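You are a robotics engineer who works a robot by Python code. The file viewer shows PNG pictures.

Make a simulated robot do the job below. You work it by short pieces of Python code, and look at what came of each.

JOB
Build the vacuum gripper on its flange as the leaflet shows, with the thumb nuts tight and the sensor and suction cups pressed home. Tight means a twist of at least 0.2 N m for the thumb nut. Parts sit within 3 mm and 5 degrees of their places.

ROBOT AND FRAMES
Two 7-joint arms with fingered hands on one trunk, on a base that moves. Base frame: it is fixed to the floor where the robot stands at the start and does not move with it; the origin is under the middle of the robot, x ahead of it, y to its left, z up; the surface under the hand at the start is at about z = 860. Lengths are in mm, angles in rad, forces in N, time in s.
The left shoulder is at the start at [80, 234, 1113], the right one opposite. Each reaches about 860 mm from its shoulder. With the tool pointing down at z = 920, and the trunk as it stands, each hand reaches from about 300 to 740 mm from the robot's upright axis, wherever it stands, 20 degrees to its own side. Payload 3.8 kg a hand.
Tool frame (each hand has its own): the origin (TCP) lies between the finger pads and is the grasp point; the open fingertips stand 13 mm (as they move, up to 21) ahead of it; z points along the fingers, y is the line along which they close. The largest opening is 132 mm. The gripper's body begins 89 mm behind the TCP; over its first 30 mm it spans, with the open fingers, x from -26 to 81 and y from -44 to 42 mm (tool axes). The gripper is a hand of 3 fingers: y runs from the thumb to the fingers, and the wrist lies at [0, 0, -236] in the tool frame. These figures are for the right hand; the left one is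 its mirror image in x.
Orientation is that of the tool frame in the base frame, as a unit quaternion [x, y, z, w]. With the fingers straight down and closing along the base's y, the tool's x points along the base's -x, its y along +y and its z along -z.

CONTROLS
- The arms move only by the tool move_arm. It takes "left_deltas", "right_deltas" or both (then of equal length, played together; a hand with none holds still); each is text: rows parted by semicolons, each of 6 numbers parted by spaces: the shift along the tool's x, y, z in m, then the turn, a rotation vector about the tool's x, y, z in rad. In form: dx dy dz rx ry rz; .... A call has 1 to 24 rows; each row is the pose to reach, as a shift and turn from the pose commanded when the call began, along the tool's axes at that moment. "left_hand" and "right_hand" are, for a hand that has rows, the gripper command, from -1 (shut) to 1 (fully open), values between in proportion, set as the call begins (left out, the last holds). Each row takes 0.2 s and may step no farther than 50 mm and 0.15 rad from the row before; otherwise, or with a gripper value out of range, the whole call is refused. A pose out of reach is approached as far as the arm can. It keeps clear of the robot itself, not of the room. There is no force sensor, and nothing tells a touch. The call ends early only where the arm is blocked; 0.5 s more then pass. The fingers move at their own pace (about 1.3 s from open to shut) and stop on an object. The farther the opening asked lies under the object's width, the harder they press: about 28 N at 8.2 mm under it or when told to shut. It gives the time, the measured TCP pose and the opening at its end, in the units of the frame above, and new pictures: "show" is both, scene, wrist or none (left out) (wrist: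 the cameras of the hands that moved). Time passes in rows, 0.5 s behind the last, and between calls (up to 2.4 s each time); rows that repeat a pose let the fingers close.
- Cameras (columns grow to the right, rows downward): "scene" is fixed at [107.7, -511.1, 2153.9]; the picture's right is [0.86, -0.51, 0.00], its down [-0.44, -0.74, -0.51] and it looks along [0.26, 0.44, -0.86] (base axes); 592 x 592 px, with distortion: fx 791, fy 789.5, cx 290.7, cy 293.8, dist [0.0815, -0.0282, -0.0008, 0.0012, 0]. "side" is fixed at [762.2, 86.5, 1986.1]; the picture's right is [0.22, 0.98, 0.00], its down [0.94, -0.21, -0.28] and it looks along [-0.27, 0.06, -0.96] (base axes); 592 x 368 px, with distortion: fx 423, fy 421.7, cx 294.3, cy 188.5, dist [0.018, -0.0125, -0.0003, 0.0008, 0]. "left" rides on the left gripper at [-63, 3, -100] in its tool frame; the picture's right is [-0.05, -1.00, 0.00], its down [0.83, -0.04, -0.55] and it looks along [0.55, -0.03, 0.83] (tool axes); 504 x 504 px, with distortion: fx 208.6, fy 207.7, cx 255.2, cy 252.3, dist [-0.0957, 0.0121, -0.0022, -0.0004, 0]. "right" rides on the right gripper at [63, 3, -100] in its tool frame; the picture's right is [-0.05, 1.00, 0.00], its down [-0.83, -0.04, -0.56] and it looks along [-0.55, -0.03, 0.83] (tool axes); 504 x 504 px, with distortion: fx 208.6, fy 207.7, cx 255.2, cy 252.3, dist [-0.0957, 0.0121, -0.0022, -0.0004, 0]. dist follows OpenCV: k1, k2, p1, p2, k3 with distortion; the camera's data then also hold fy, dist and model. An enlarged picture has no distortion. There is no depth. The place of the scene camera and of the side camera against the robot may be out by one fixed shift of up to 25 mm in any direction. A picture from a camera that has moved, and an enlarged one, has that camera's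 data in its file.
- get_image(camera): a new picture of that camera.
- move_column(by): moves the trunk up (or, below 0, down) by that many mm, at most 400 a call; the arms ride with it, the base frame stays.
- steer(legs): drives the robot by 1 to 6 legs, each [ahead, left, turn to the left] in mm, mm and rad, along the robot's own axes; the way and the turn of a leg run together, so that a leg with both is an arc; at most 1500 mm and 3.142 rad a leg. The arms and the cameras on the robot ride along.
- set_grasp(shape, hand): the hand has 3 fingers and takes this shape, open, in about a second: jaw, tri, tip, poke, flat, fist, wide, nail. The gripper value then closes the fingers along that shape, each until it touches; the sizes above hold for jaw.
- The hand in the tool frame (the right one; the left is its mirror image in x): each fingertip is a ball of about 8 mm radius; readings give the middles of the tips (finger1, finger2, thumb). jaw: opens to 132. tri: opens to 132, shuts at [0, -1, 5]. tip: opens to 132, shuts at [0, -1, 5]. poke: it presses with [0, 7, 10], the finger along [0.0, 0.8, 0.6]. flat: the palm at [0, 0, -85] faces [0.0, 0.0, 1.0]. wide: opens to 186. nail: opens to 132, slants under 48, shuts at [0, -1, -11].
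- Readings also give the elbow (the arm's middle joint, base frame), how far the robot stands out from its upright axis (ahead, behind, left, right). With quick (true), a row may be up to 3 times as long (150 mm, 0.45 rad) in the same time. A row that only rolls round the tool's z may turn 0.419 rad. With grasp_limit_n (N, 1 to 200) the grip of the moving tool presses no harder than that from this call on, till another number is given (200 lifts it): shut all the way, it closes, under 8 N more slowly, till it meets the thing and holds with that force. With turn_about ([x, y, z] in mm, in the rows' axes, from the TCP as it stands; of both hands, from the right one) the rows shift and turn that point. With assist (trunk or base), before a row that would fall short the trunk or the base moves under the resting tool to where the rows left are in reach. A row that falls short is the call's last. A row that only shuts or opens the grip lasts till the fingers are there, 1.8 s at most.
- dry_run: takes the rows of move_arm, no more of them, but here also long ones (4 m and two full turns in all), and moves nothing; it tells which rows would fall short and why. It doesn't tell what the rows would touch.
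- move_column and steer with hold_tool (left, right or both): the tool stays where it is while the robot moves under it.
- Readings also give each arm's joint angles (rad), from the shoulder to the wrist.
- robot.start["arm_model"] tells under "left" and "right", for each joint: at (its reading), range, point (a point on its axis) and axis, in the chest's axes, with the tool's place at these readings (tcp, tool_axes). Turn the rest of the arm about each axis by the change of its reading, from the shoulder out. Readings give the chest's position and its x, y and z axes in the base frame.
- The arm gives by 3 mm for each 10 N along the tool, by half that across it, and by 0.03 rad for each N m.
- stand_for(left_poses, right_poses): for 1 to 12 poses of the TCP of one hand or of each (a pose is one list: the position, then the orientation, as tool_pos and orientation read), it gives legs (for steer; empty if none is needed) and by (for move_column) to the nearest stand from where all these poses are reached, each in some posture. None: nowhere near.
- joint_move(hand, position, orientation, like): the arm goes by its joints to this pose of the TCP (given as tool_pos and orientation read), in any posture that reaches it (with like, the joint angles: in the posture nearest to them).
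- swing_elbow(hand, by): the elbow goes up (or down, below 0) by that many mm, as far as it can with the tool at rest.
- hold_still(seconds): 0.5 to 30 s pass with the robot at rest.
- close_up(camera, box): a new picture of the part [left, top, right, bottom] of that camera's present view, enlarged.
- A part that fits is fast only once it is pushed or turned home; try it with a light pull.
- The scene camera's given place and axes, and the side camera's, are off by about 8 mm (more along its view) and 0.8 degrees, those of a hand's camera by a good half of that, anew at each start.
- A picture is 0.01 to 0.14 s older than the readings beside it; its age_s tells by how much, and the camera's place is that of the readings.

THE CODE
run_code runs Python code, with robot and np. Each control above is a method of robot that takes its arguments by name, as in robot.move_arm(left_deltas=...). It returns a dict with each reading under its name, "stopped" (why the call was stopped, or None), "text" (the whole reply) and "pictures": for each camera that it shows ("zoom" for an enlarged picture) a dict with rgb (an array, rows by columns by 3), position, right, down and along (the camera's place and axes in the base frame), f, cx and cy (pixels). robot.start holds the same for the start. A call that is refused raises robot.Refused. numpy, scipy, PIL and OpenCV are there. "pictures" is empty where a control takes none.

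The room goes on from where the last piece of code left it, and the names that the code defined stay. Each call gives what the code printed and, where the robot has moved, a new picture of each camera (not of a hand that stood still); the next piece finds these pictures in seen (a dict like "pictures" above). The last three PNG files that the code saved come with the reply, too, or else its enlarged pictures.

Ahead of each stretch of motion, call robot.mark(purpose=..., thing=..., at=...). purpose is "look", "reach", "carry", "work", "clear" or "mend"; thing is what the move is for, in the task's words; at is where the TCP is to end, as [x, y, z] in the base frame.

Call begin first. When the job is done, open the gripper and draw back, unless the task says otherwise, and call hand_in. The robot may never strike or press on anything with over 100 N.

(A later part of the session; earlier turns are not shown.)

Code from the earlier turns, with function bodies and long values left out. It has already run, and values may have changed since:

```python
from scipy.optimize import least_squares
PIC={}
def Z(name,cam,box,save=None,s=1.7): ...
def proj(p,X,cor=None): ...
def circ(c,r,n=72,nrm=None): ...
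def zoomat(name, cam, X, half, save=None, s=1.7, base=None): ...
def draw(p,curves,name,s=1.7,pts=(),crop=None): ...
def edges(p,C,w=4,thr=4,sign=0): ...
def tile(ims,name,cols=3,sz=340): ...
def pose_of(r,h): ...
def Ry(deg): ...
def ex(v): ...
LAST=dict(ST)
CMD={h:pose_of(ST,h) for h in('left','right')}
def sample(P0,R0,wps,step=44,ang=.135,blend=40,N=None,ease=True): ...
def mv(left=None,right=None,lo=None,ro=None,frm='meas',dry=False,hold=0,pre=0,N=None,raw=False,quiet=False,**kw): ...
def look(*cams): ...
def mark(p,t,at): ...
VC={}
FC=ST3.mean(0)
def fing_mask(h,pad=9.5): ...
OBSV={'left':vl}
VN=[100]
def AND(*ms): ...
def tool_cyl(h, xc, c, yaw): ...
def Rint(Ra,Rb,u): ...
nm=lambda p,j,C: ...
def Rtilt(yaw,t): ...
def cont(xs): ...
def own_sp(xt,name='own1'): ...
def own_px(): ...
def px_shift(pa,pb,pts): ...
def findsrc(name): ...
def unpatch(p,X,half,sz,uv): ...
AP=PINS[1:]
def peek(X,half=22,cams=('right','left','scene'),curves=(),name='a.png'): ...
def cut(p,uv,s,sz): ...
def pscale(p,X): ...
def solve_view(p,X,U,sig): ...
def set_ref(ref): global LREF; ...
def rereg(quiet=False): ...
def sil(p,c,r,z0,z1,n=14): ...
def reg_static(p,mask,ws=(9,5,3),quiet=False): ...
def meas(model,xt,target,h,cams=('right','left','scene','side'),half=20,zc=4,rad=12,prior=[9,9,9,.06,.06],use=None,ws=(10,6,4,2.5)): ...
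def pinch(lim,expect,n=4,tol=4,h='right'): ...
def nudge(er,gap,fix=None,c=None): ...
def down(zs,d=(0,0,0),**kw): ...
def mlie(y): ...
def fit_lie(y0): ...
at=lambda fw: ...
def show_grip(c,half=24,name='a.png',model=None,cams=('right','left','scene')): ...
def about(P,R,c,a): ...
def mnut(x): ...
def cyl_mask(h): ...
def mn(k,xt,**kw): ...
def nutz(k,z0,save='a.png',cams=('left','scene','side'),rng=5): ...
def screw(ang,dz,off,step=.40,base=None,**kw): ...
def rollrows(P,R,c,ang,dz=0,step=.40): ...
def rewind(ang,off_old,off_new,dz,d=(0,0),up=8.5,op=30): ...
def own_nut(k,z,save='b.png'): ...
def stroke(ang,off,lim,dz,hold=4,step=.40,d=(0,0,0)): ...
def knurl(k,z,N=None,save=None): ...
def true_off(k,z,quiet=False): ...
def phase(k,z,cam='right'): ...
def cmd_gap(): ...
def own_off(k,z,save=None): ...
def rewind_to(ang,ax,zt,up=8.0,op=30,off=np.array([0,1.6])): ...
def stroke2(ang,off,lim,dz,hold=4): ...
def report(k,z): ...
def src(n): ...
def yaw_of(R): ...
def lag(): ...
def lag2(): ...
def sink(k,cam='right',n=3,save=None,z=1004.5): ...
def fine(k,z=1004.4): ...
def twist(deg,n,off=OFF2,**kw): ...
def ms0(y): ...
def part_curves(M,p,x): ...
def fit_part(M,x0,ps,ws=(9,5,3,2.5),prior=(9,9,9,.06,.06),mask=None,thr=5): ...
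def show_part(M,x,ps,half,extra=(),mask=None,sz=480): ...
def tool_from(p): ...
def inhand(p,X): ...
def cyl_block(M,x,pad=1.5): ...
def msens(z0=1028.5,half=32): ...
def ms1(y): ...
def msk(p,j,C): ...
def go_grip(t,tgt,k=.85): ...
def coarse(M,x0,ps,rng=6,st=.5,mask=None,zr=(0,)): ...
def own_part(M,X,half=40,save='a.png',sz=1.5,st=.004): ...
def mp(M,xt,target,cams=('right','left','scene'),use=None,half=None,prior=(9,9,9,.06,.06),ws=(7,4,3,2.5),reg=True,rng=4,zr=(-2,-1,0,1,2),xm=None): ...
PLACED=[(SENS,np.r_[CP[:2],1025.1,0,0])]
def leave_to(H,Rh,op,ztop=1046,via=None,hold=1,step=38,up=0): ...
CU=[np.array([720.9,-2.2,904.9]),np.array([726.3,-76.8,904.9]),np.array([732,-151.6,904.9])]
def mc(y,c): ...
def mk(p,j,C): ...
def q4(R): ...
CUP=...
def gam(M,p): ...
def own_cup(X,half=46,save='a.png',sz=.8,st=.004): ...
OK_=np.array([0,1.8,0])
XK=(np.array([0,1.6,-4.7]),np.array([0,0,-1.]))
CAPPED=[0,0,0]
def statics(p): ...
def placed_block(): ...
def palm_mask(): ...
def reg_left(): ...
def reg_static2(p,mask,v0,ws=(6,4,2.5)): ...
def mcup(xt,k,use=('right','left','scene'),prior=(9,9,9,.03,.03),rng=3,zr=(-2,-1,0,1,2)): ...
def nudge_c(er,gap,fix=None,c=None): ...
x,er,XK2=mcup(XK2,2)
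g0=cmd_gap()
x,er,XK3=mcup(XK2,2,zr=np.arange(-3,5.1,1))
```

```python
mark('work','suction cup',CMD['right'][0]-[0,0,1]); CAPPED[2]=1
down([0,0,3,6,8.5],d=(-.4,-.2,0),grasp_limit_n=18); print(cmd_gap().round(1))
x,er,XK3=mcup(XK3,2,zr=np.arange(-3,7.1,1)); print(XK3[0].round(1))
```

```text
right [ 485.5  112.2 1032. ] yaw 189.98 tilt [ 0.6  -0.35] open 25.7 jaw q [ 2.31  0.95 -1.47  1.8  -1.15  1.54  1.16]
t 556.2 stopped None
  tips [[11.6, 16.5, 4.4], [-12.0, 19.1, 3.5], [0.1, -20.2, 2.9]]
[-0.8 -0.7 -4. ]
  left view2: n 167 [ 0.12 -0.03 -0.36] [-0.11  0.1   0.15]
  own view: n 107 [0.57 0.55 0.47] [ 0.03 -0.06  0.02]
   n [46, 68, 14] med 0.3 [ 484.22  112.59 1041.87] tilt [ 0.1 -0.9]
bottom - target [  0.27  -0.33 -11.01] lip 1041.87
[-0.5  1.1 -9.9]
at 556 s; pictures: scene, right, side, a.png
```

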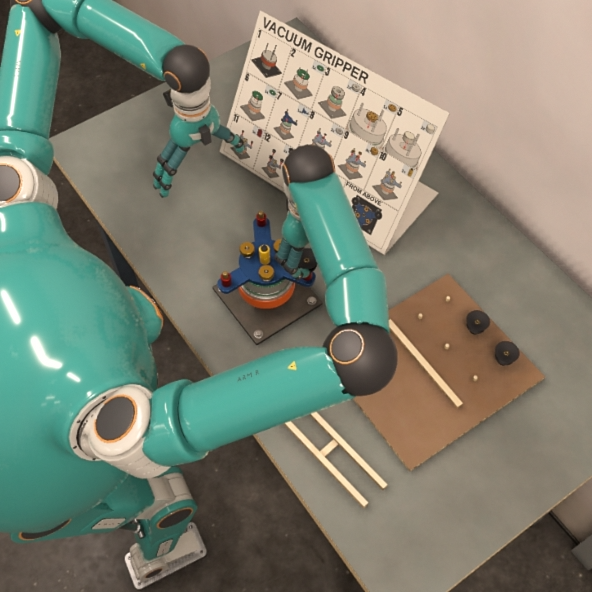

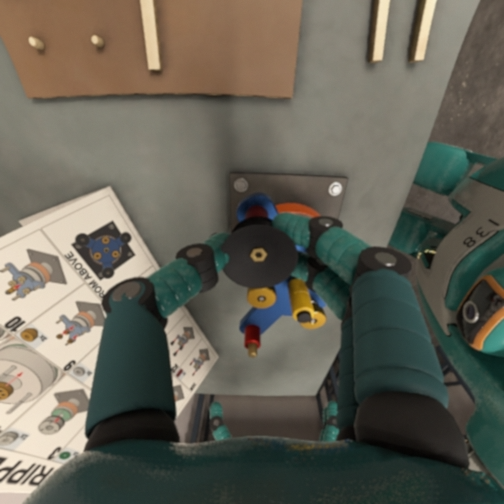

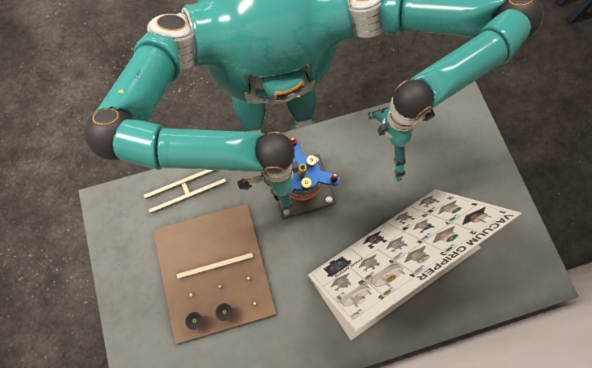

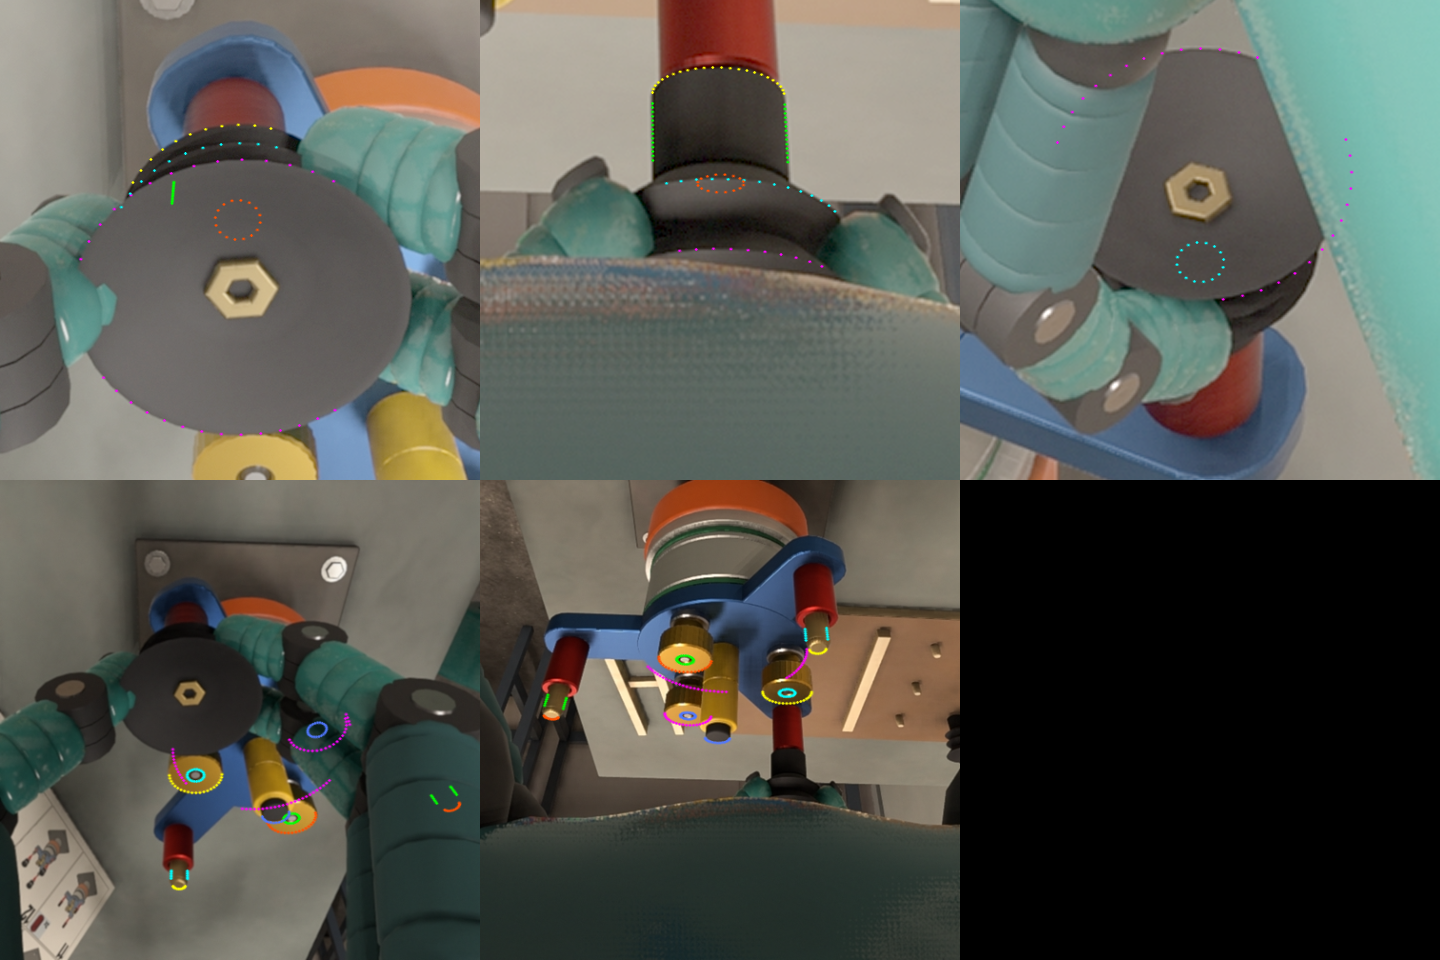

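```python
down([-3.5,-6,-7.5],grasp_limit_n=8); print(cmd_gap().round(1))
x,er,XK3=mcup(XK3,2,zr=np.arange(-5,5.1,1)); print(XK3[0].round(1))
```

```text
right [ 486.   112.1 1033.8] yaw 189.98 tilt [ 0.45 -0.53] open 24.1 jaw q [ 2.31  0.95 -1.46  1.8  -1.14  1.55  1.16]
t 557.3 stopped None
  tips [[11.5, 18.0, 5.7], [-12.4, 18.9, 5.2], [0.1, -20.9, 4.2]]
[-1.1 -0.4  2.3]
  left view2: n 168 [ 0.29 -0.18 -0.33] [-0.08  0.08  0.09]
  own view: n 90 [-0.07  0.65  0.11] [0.12 0.02 0.02]
   n [46, 70, 17] med 0.39 [ 484.54  112.9  1041.85] tilt [ 0.4 -0.5]
bottom - target [  0.34   0.18 -11.04] lip 1041.85
[-1.   1.3 -8.1]
at 557 s; pictures: scene, side, a.png
```

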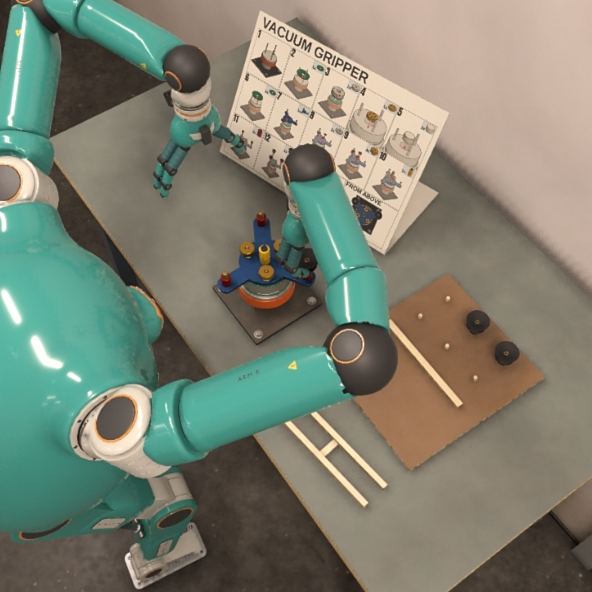

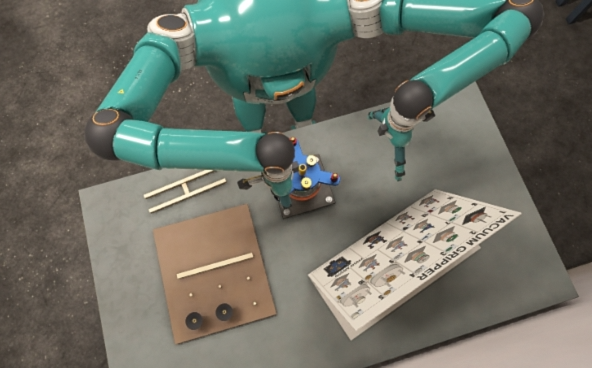

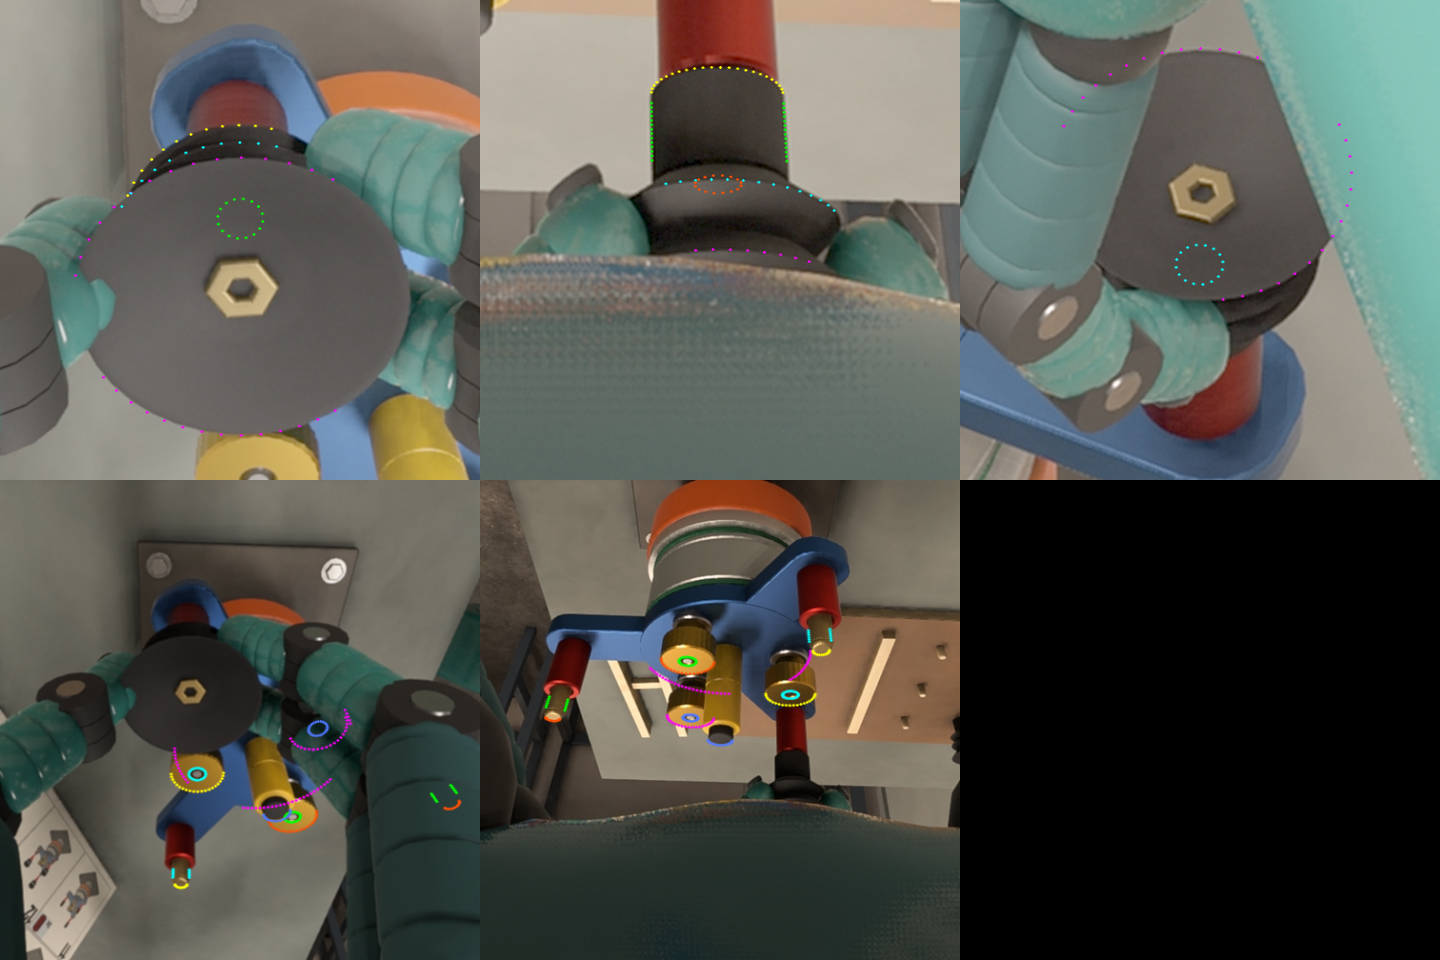

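```python
PLACED.append((CUP,np.r_[AP[2][:2],1041.9,0,0]))
RK=Ry(186); HK=CU[1]+[0,0,19]-RK@OK_
mark('reach','suction cup',HK)
leave_to(HK,RK,52,ztop=1072,via=[(np.array([550,62,1062.]),Ry(189))],up=-2,hold=2)
x,t=own_cup(CU[1])
```

```text
15
[[485.0, 112.0, 1033.0, 190.0], [485.0, 112.0, 1033.0, 190.0], [485.0, 112.0, 1039.0, 190.0], [485.0, 112.0, 1053.0, 190.0], [503.0, 98.0, 1069.0, 190.0], [532.0, 76.0, 1065.0, 189.0], [561.0, 54.0, 1057.0, 189.0], [588.0, 33.0, 1043.0, 188.0], [616.0, 12.0, 1029.0, 188.0], [644.0, -8.0, 1015.0, 187.0], [671.0, -29.0, 1001.0, 187.0], [699.0, -50.0, 987.0, 186.0], [724.0, -69.0, 968.0, 186.0], [728.0, -77.0, 932.0, 186.0], [728.0, -77.0, 924.0, 186.0]]
right [728.9 -76.1 923.2] yaw 186.00 tilt [-0.09  0.08] open 51.9 jaw q [ 1.98  0.7  -1.54  0.51 -1.32  1.56  0.13]
t 560.7 stopped None
   n [70] med 0.19 [726.22 -76.97 904.22] tilt [-0.1  0.1]
   in hand [ 0.44  2.3  18.96]
at 561 s; pictures: scene, right, side, a.png
```

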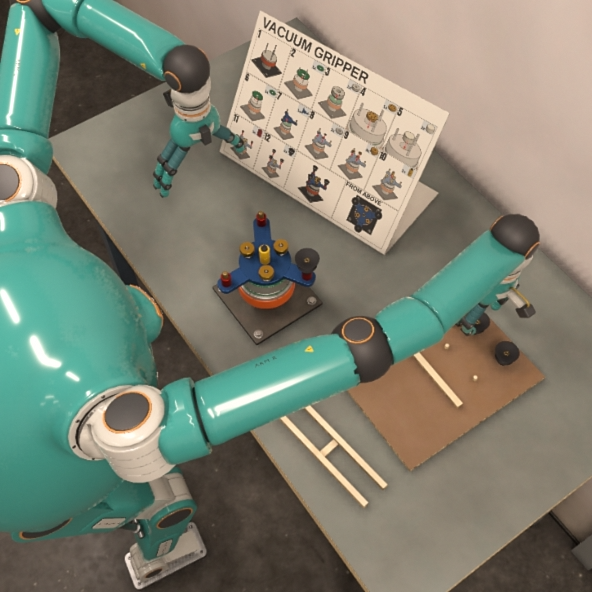

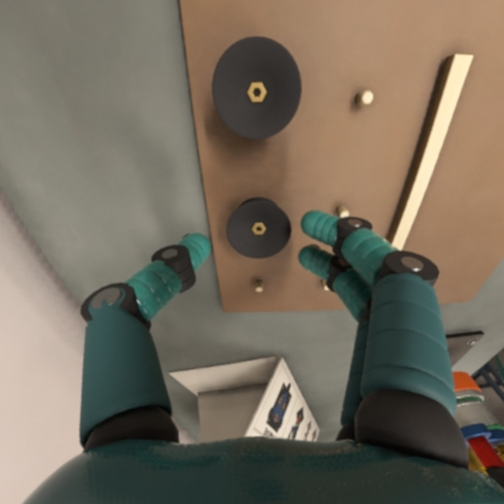

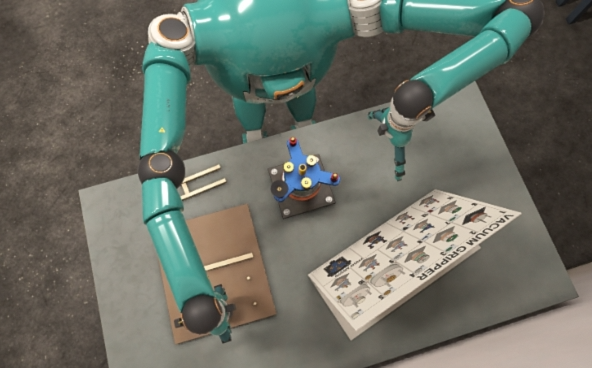

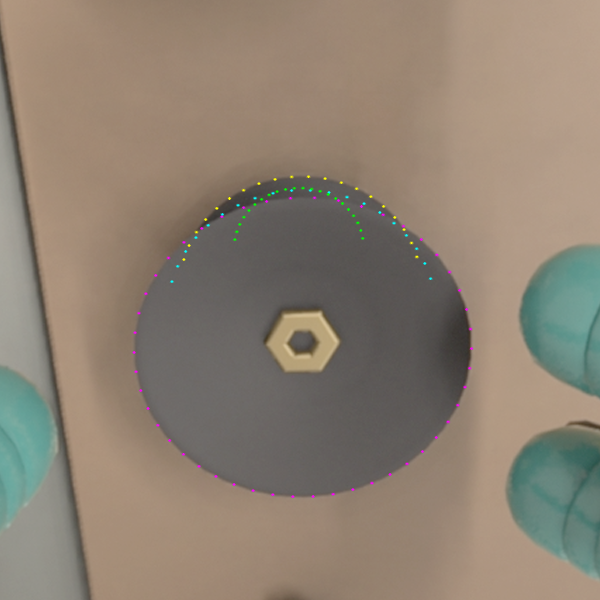

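```python
mark('reach','suction cup',HK-[0,0,23])
go_grip(t,[.1,1.8,-4.6])
x,t=own_cup(CU[1])
if abs(t[0]-.1)<2 and abs(t[1]-2)<2:
    pinch(6,33,5,tol=6); x,t=own_cup(x[:3],st=.05,sz=2)
```

```text
right [728.1 -76.6 899.3] yaw 186.00 tilt [-0.09  0.08] open 51.9 jaw q [ 1.94  0.7  -1.54  0.55 -1.33  1.52  0.15]
t 561.6 stopped None
   n [73] med 0.16 [726.83 -77.89 904.25] tilt [-0.1  0.1]
   in hand [ 0.84  1.74 -4.72]
right [728.2 -76.7 899.7] yaw 185.84 tilt [-0.09  0.08] open 32.8 jaw q [ 1.94  0.7  -1.54  0.55 -1.33  1.52  0.15]
t 563.4 stopped None
  tips [[12.1, 24.5, 5.0], [-11.8, 23.8, 4.3], [0.4, -25.0, 4.5]]
   n [61] med 0.14 [726.87 -78.22 905.23] tilt [ 0.4 -0.3]
   in hand [ 1.08  1.81 -5.38]
at 563 s; pictures: scene, right, side, a.png
```

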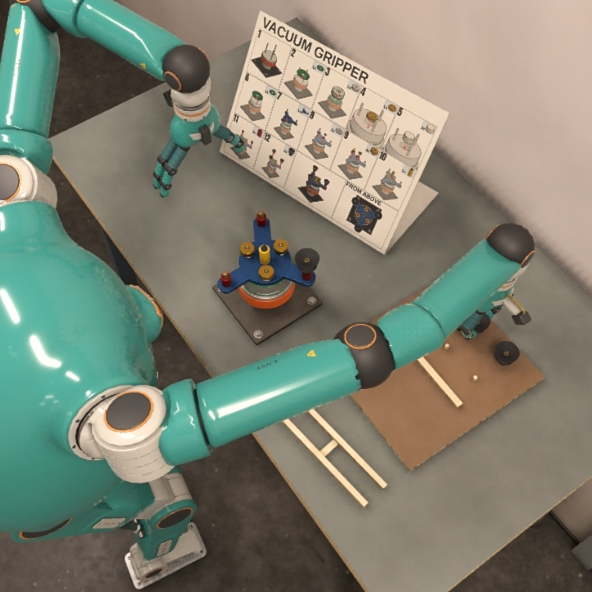

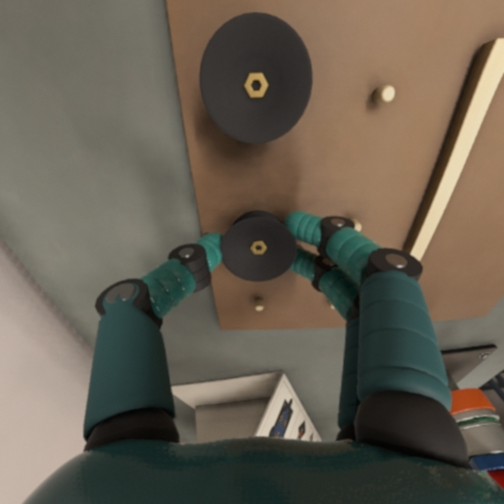

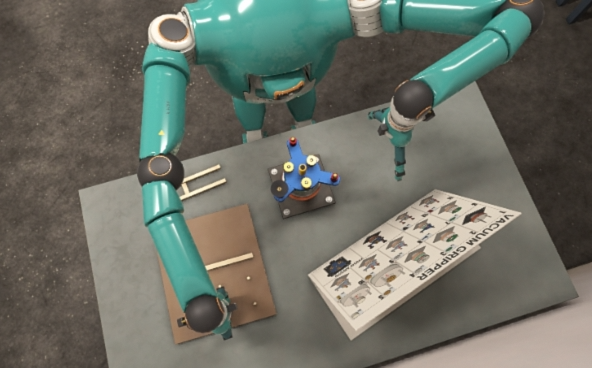

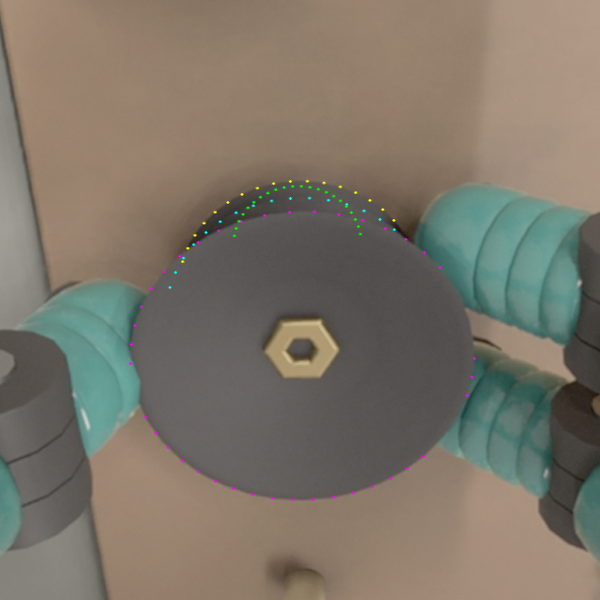

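```python
XK=(np.array([.6,1.6,-5.0]),np.array([0,0,-1.]))
HV=tool_cyl('right',XK,AP[1]+[0,0,34.9+5.5],192)
Pc,Rc_=CMD['right']; mark('carry','suction cup',HV[0])
p_=[(Pc+[0,0,z],Rc_) for z in(3,11)]+sample(Pc+[0,0,11],Rc_,[(Pc+[-12,3,45],Rc_),(np.array([425,45,1055.]),HV[1]),(HV[0]+[8,-15,8],HV[1]),HV],step=26.5,ang=.08,blend=30)
print(len(p_)); print(np.array([p[0] for p in p_]).round(0).tolist())
mv(right=p_,frm='cmd',raw=True); print(LAST['right_fingertips'])
x,er,XK2=mcup(XK,1)
```

```text
23
[[728.0, -77.0, 903.0], [728.0, -77.0, 911.0], [723.0, -76.0, 926.0], [708.0, -71.0, 946.0], [687.0, -62.0, 956.0], [664.0, -53.0, 965.0], [642.0, -44.0, 973.0], [620.0, -35.0, 982.0], [597.0, -25.0, 990.0], [575.0, -16.0, 998.0], [552.0, -7.0, 1007.0], [530.0, 2.0, 1015.0], [508.0, 11.0, 1024.0], [485.0, 20.0, 1032.0], [463.0, 29.0, 1041.0], [441.0, 39.0, 1049.0], [422.0, 55.0, 1055.0], [409.0, 77.0, 1057.0], [397.0, 100.0, 1058.0], [385.0, 122.0, 1059.0], [373.0, 145.0, 1060.0], [364.0, 163.0, 1058.0], [360.0, 171.0, 1053.0]]
right [ 359.3  171.3 1054.9] yaw 191.93 tilt [ 0. -0.] open 32.2 jaw q [ 2.45  0.84 -1.37  2.05 -1.01  1.47  1.51]
t 568.4 stopped None
[[12.1, 24.5, 5.0], [-11.7, 22.9, 4.9], [0.4, -25.0, 4.5]]
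  left view2: n 173 [ 0.04  0.22 -0.17] [-0.1   0.05  0.06]
  own view: n 164 [ 0.29  0.08 -0.62] [ 0.01 -0.07  0.13]
   n [55, 50, 28] med 0.37 [ 358.37  170.26 1060.87] tilt [ 1.  -0.5]
bottom - target [0.4  0.5  8.05] lip 1060.87
at 568 s; pictures: scene, right, side, a.png
```

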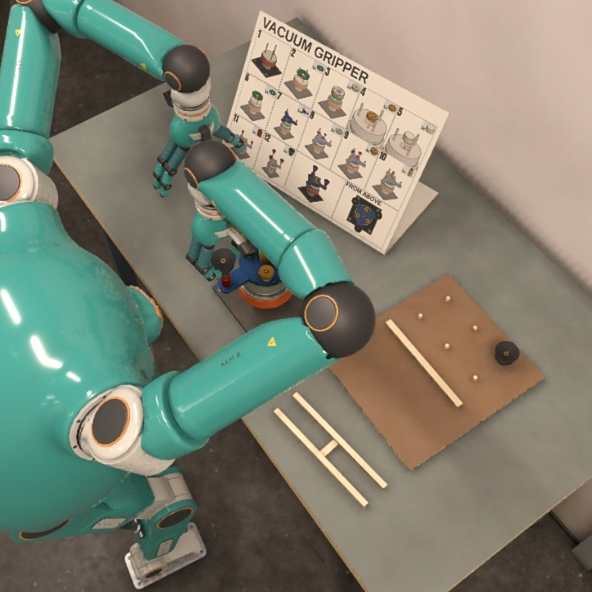

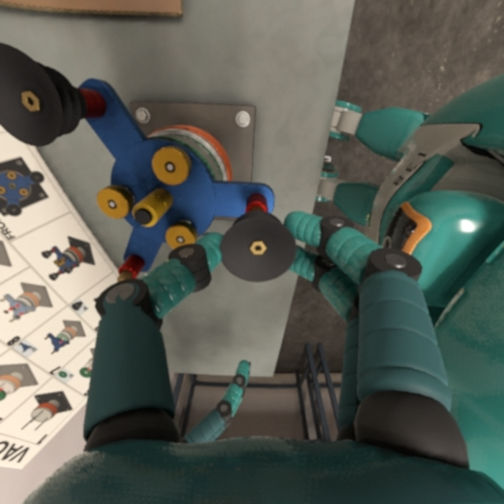

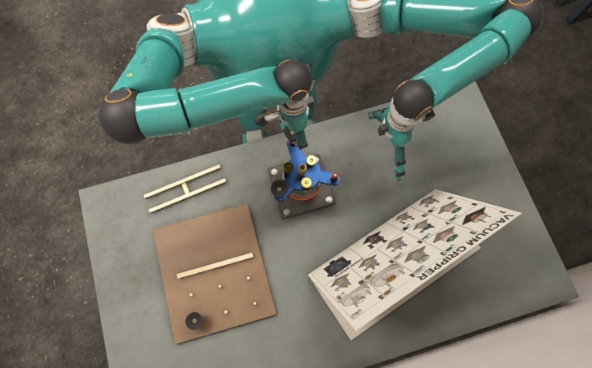

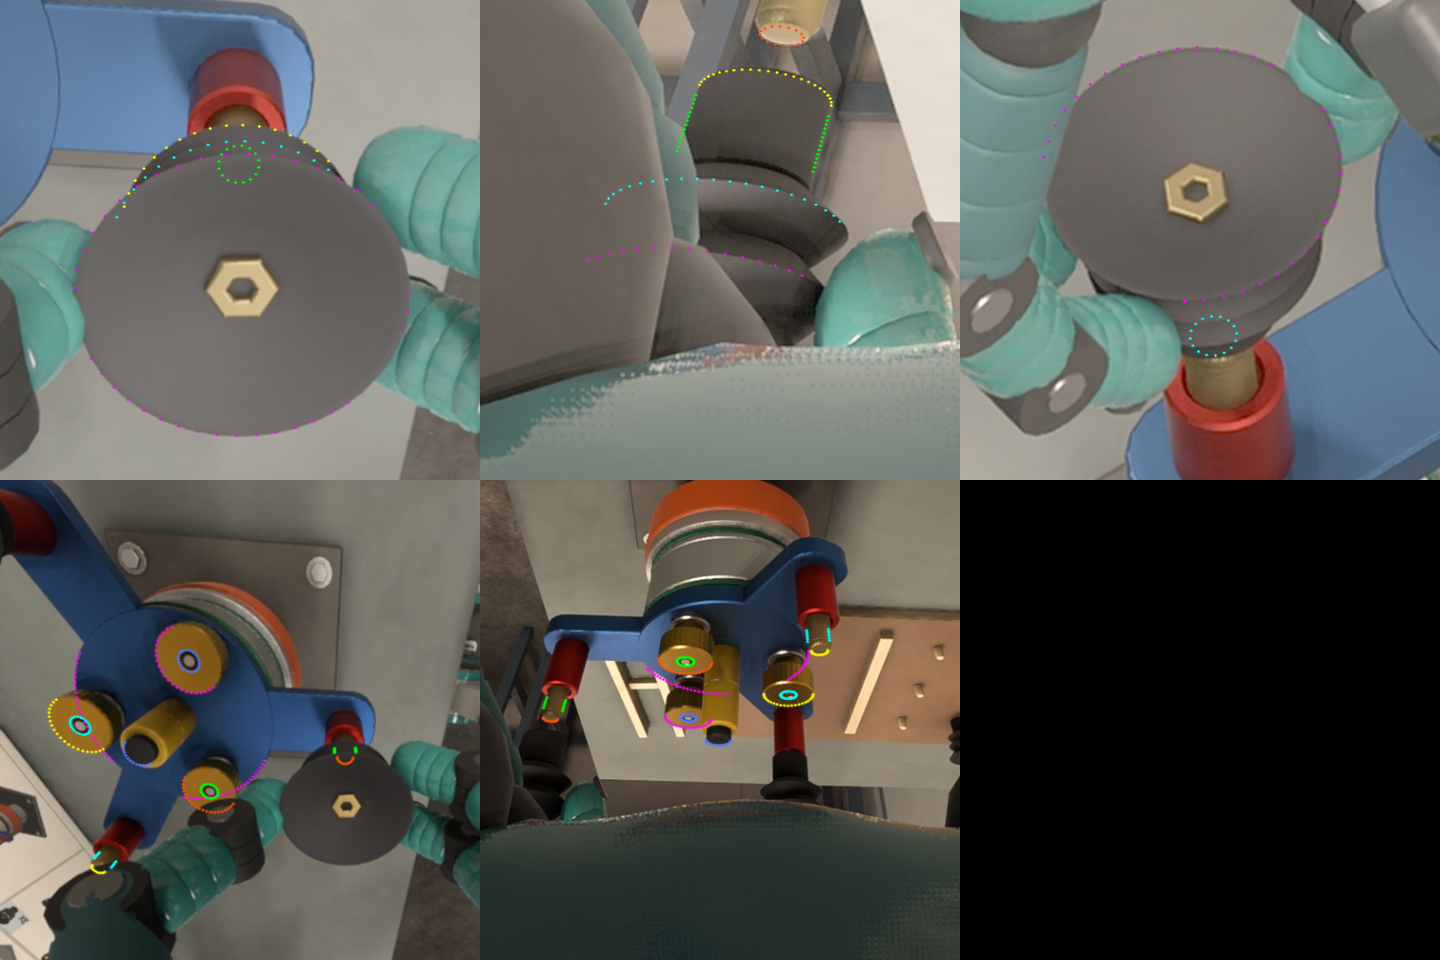

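```python
print(cmd_gap().round(1)); mark('carry','suction cup',CMD['right'][0]-[0,0,19])
down([3,5.5,7.5,9.5,12,14],d=(-.35,-.45,0)); print(cmd_gap().round(1))
CAPPED[1]=1
x,er,XK3=mcup(XK2,1,zr=np.arange(-3,6.1,1)); print(XK3[0].round(1),XK2[0].round(1))
```

```text
[ 1.  -0.2 -0.8]
right [ 359.3  170.5 1039.9] yaw 191.93 tilt [-0.02  0.16] open 30.4 jaw q [ 2.43  0.84 -1.39  2.07 -1.04  1.44  1.53]
t 570.0 stopped None
  tips [[12.3, 22.6, 5.0], [-11.5, 20.7, 4.5], [-0.4, -21.0, 2.7]]
[0.6 0.2 0.2]
  left view2: n 146 [-0.09  0.4   0.15] [-0.12 -0.03 -0.06]
  own view: n 156 [ 0.42 -0.14 -1.19] [ 0.01  0.12 -0.04]
   n [46, 77, 24] med 0.4 [ 358.5   168.71 1046.69] tilt [ 3.  -0.9]
bottom - target [ 0.73  0.17 -6.08] lip 1046.69
[ 1.6  1.2 -6.8] [ 0.8  1.1 -6. ]
at 570 s; pictures: scene, right, side, a.png
```

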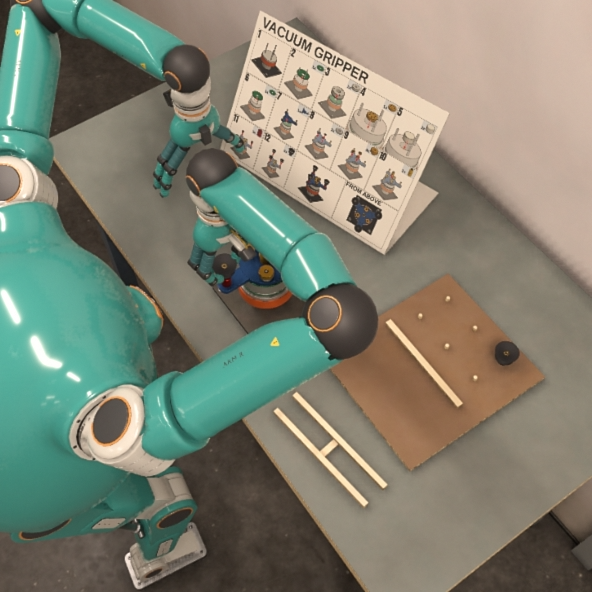

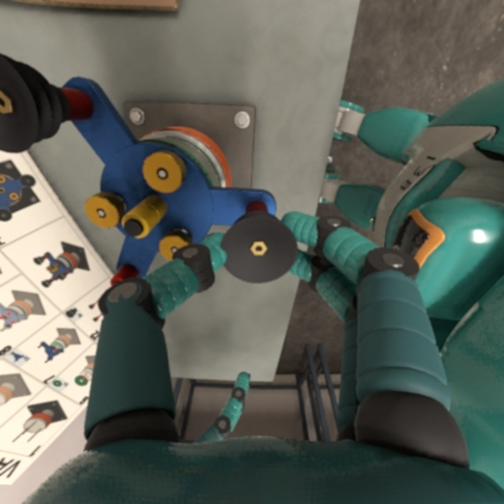

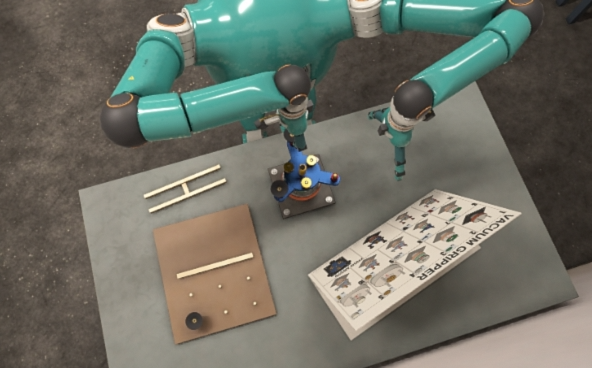

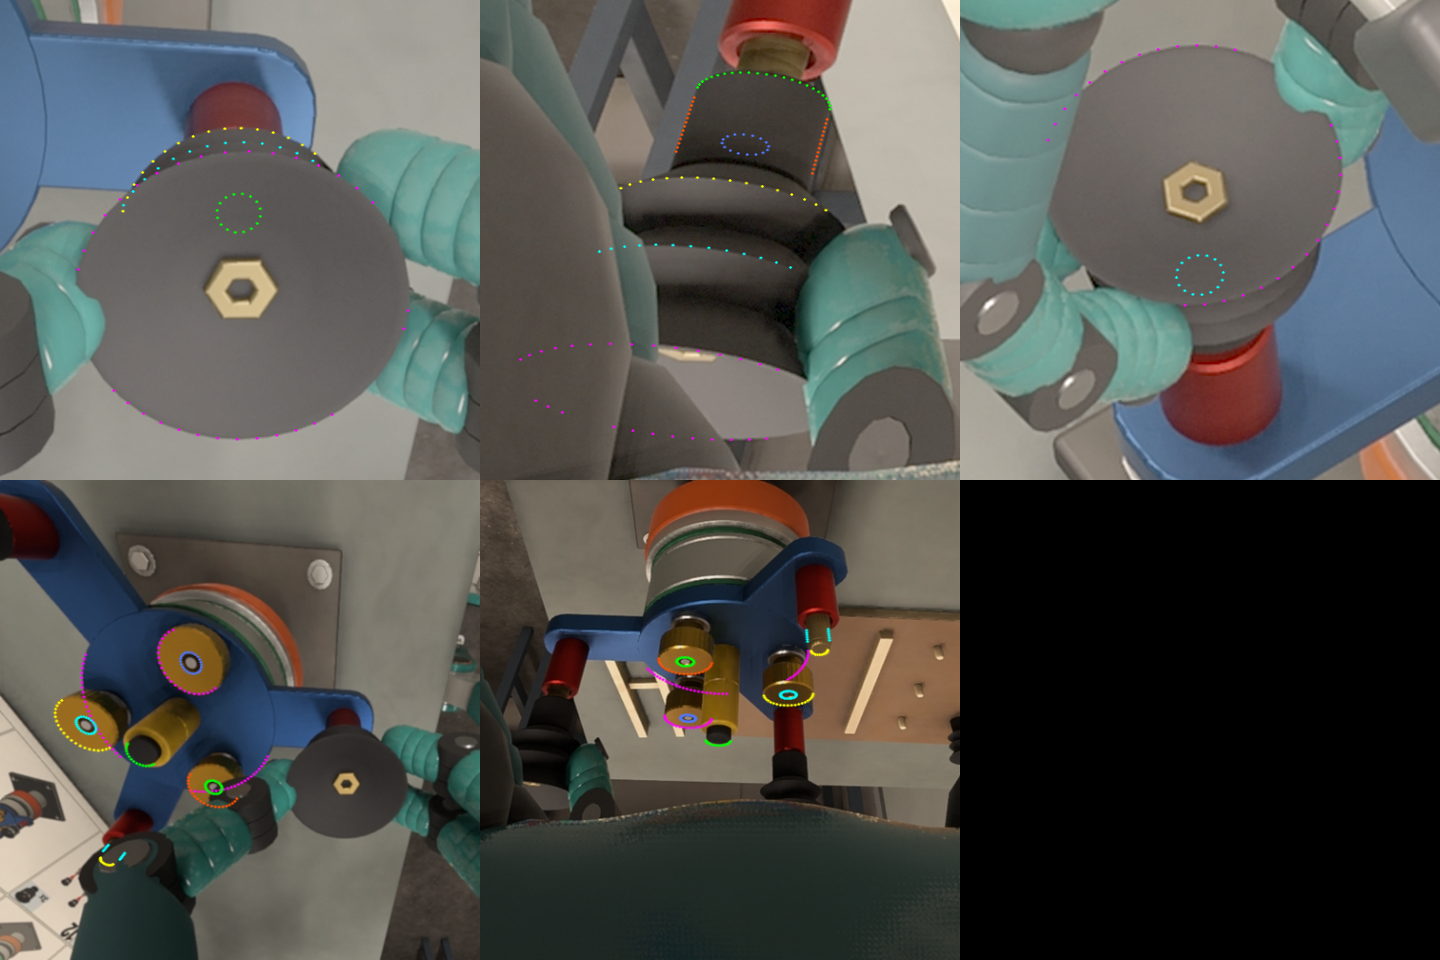

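```python
down([1.5,3.5,5.2],d=(-.3,1.2,0)); print(cmd_gap().round(1))
x,er,XK3=mcup(XK3,1,zr=np.arange(-3,4.1,1))
if er[2]<-10 and np.degrees(np.abs(x[3:]).max())<2.5:
    mark('work','suction cup',CMD['right'][0]-[0,0,1])
    down([0,0,3,6,8.5],grasp_limit_n=18); print(cmd_gap().round(1))
    x,er,XK3=mcup(XK3,1,zr=np.arange(-3,7.1,1)); print(XK3[0].round(1))
```

```text
right [ 359.9  171.3 1034.6] yaw 191.93 tilt [-0.02  0.16] open 26.9 jaw q [ 2.42  0.83 -1.4   2.08 -1.05  1.44  1.54]
t 571.1 stopped None
  tips [[12.8, 21.3, 3.7], [-11.8, 19.9, 5.4], [-0.4, -19.7, 3.3]]
[-0.3  0.7  0.5]
  left view2: n 145 [-0.04  0.32  0.27] [-0.1  -0.04 -0.08]
  own view: n 146 [ 0.62  0.48 -0.41] [0.04 0.04 0.07]
   n [22, 58, 16] med 0.37 [ 357.64  170.05 1041.4 ] tilt [ 3.4 -2. ]
bottom - target [  0.56   1.74 -11.35] lip 1041.4
at 571 s; pictures: scene, right, side, a.png
```

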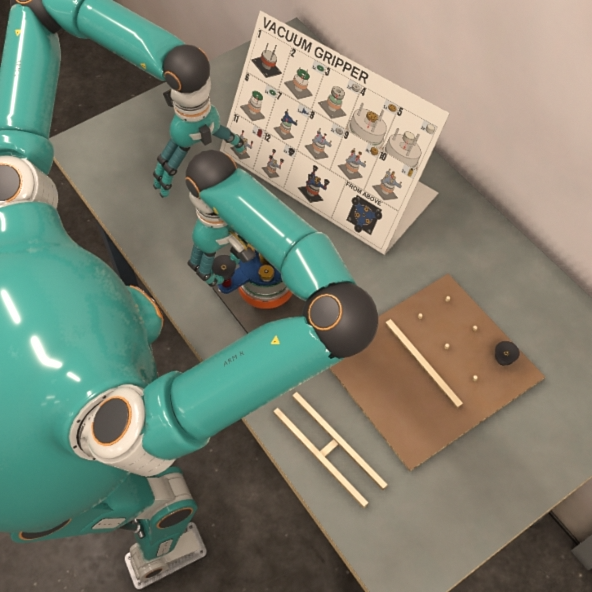

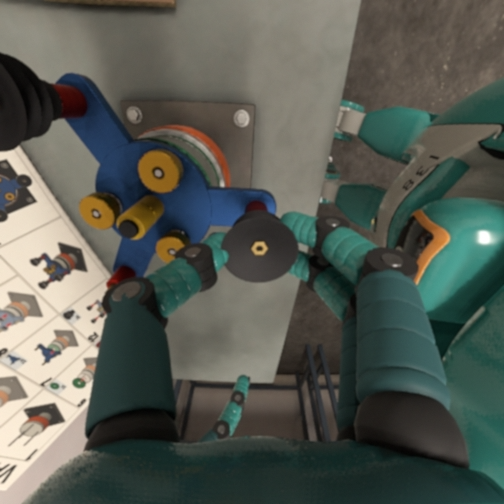

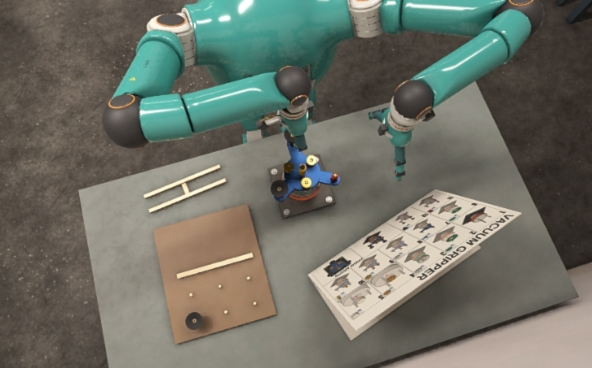

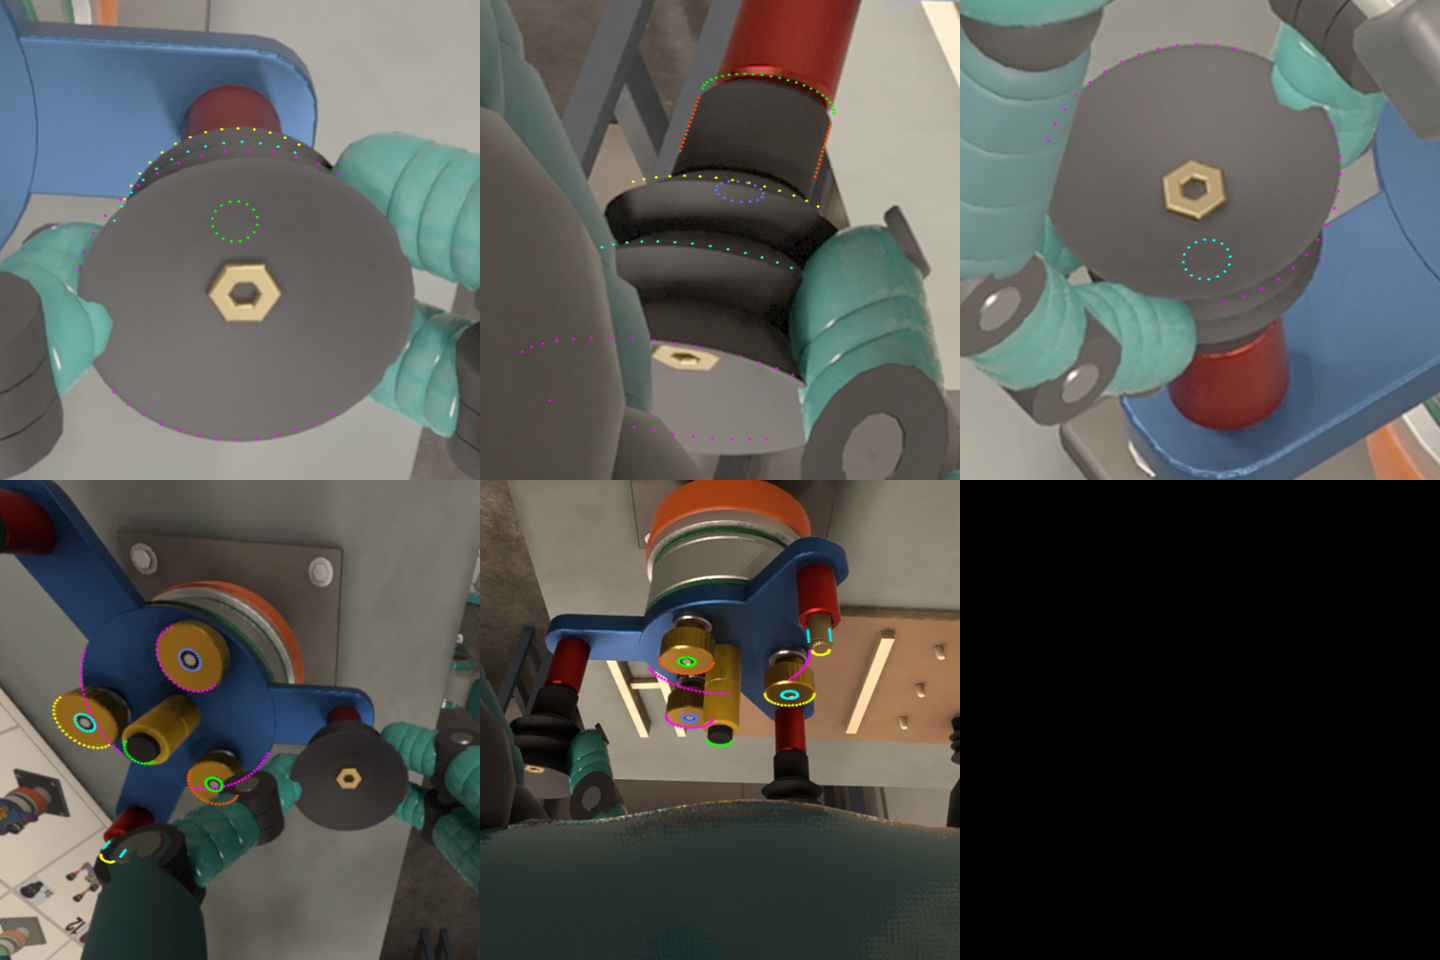

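```python
def xt_seat(k,z=1041.9):
    P,R=pose_of(LAST,'right'); return (R.T@(np.r_[AP[k][:2],z]-P),R.T@[0,0,1.])
x,er,XK3=mcup(xt_seat(1),1,rng=1.8,zr=(-1,0,1))
```

```text
left view2: n 146 [-0.01  0.32  0.29] [-0.1  -0.02 -0.05]
  own view: n 147 [ 0.61  0.49 -0.42] [0.05 0.04 0.07]
   n [19, 58, 23] med 0.37 [ 357.9   170.55 1041.33] tilt [ 1.3 -1.1]
bottom - target [  0.26   0.93 -11.48] lip 1041.33
at 571 s; pictures: a.png
```

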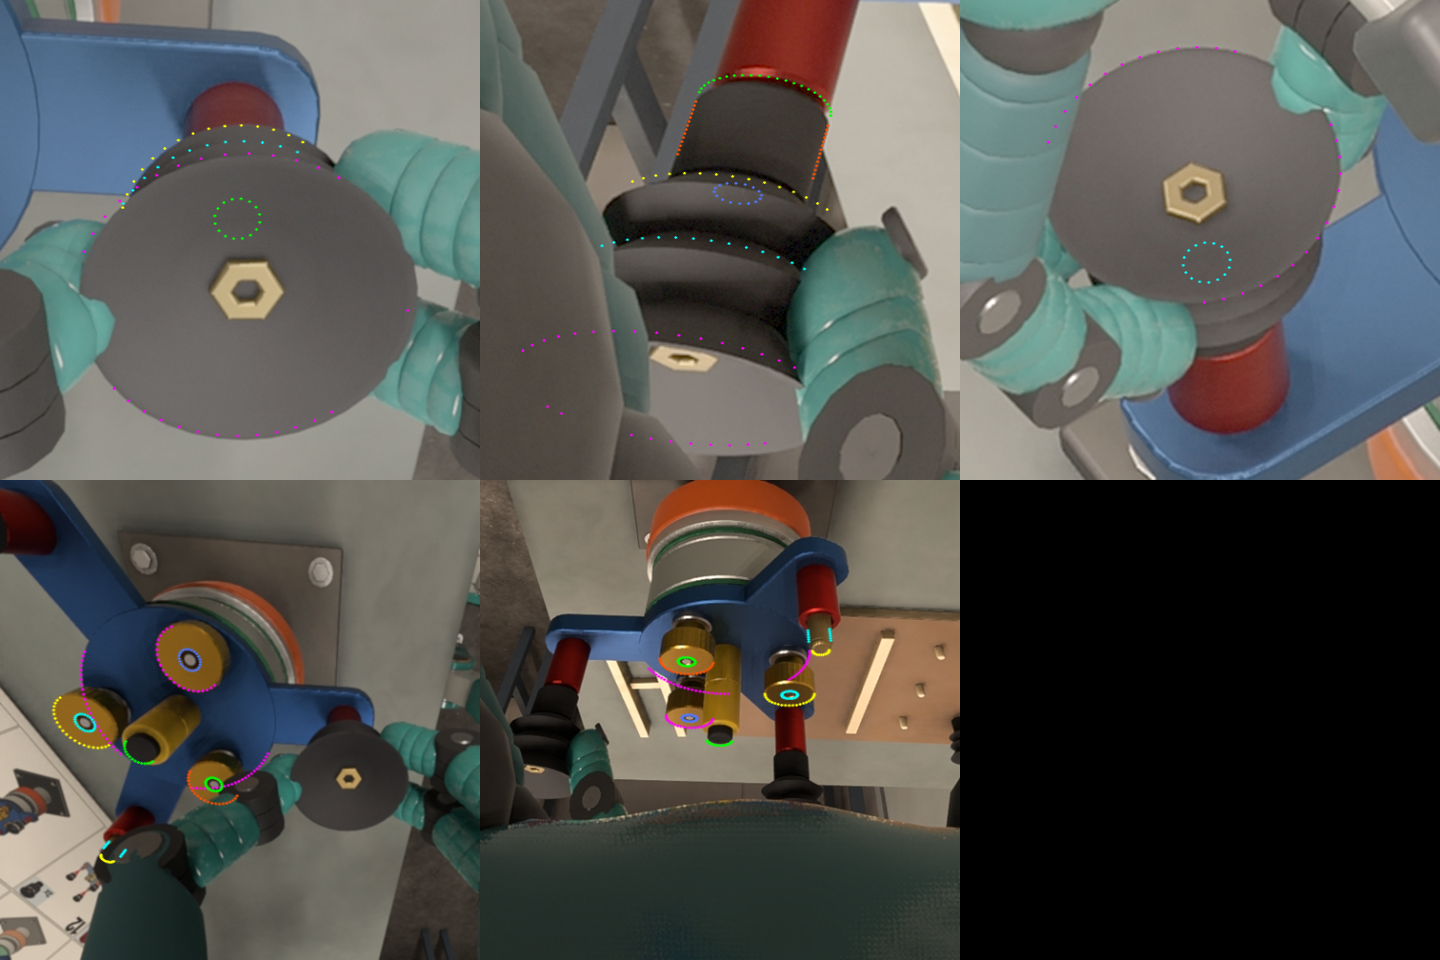

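```python
mark('work','suction cup',CMD['right'][0]-[0,0,1])
down([0,0.5,3.5,6.5,9],d=(.8,0,0),grasp_limit_n=18); print(cmd_gap().round(1))
_pm=palm_mask if '_pm' not in globals() else _pm
def palm_mask():
    m0=_pm(); pl=PIC['pl']
    def m(p,C):
        if p['cam']!='left': return np.ones(len(C),bool)
        b=dict(pl); b['view']=p.get('view'); U=proj(b,C)*1.6; return m0(p,C)&(U[:,0]>np.interp(U[:,1],[370,420,520],[5,28,62]))
    return m
x,er,XK3=mcup(xt_seat(1),1,rng=1.2,zr=(-.5,0,.5,1))
```

```text
right [ 360.5  173.1 1031.2] yaw 191.93 tilt [-0.12  0.39] open 25.8 jaw q [ 2.41  0.83 -1.4   2.08 -1.06  1.43  1.54]
t 572.6 stopped None
  tips [[11.9, 19.4, 4.8], [-12.7, 18.0, 4.1], [-1.1, -18.4, 1.0]]
[-0.2 -2.1 -5.6]
  left view2: n 143 [0.05 0.26 0.14] [-0.08 -0.01 -0.03]
  own view: n 160 [-0.11 -0.21  0.37] [-0.06  0.03  0.06]
   n [44, 74, 18] med 0.4 [ 358.26  170.57 1041.8 ] tilt [ 0.3 -0.7]
bottom - target [  0.41   0.35 -11.03] lip 1041.8
at 573 s; pictures: scene, right, side, a.png
```

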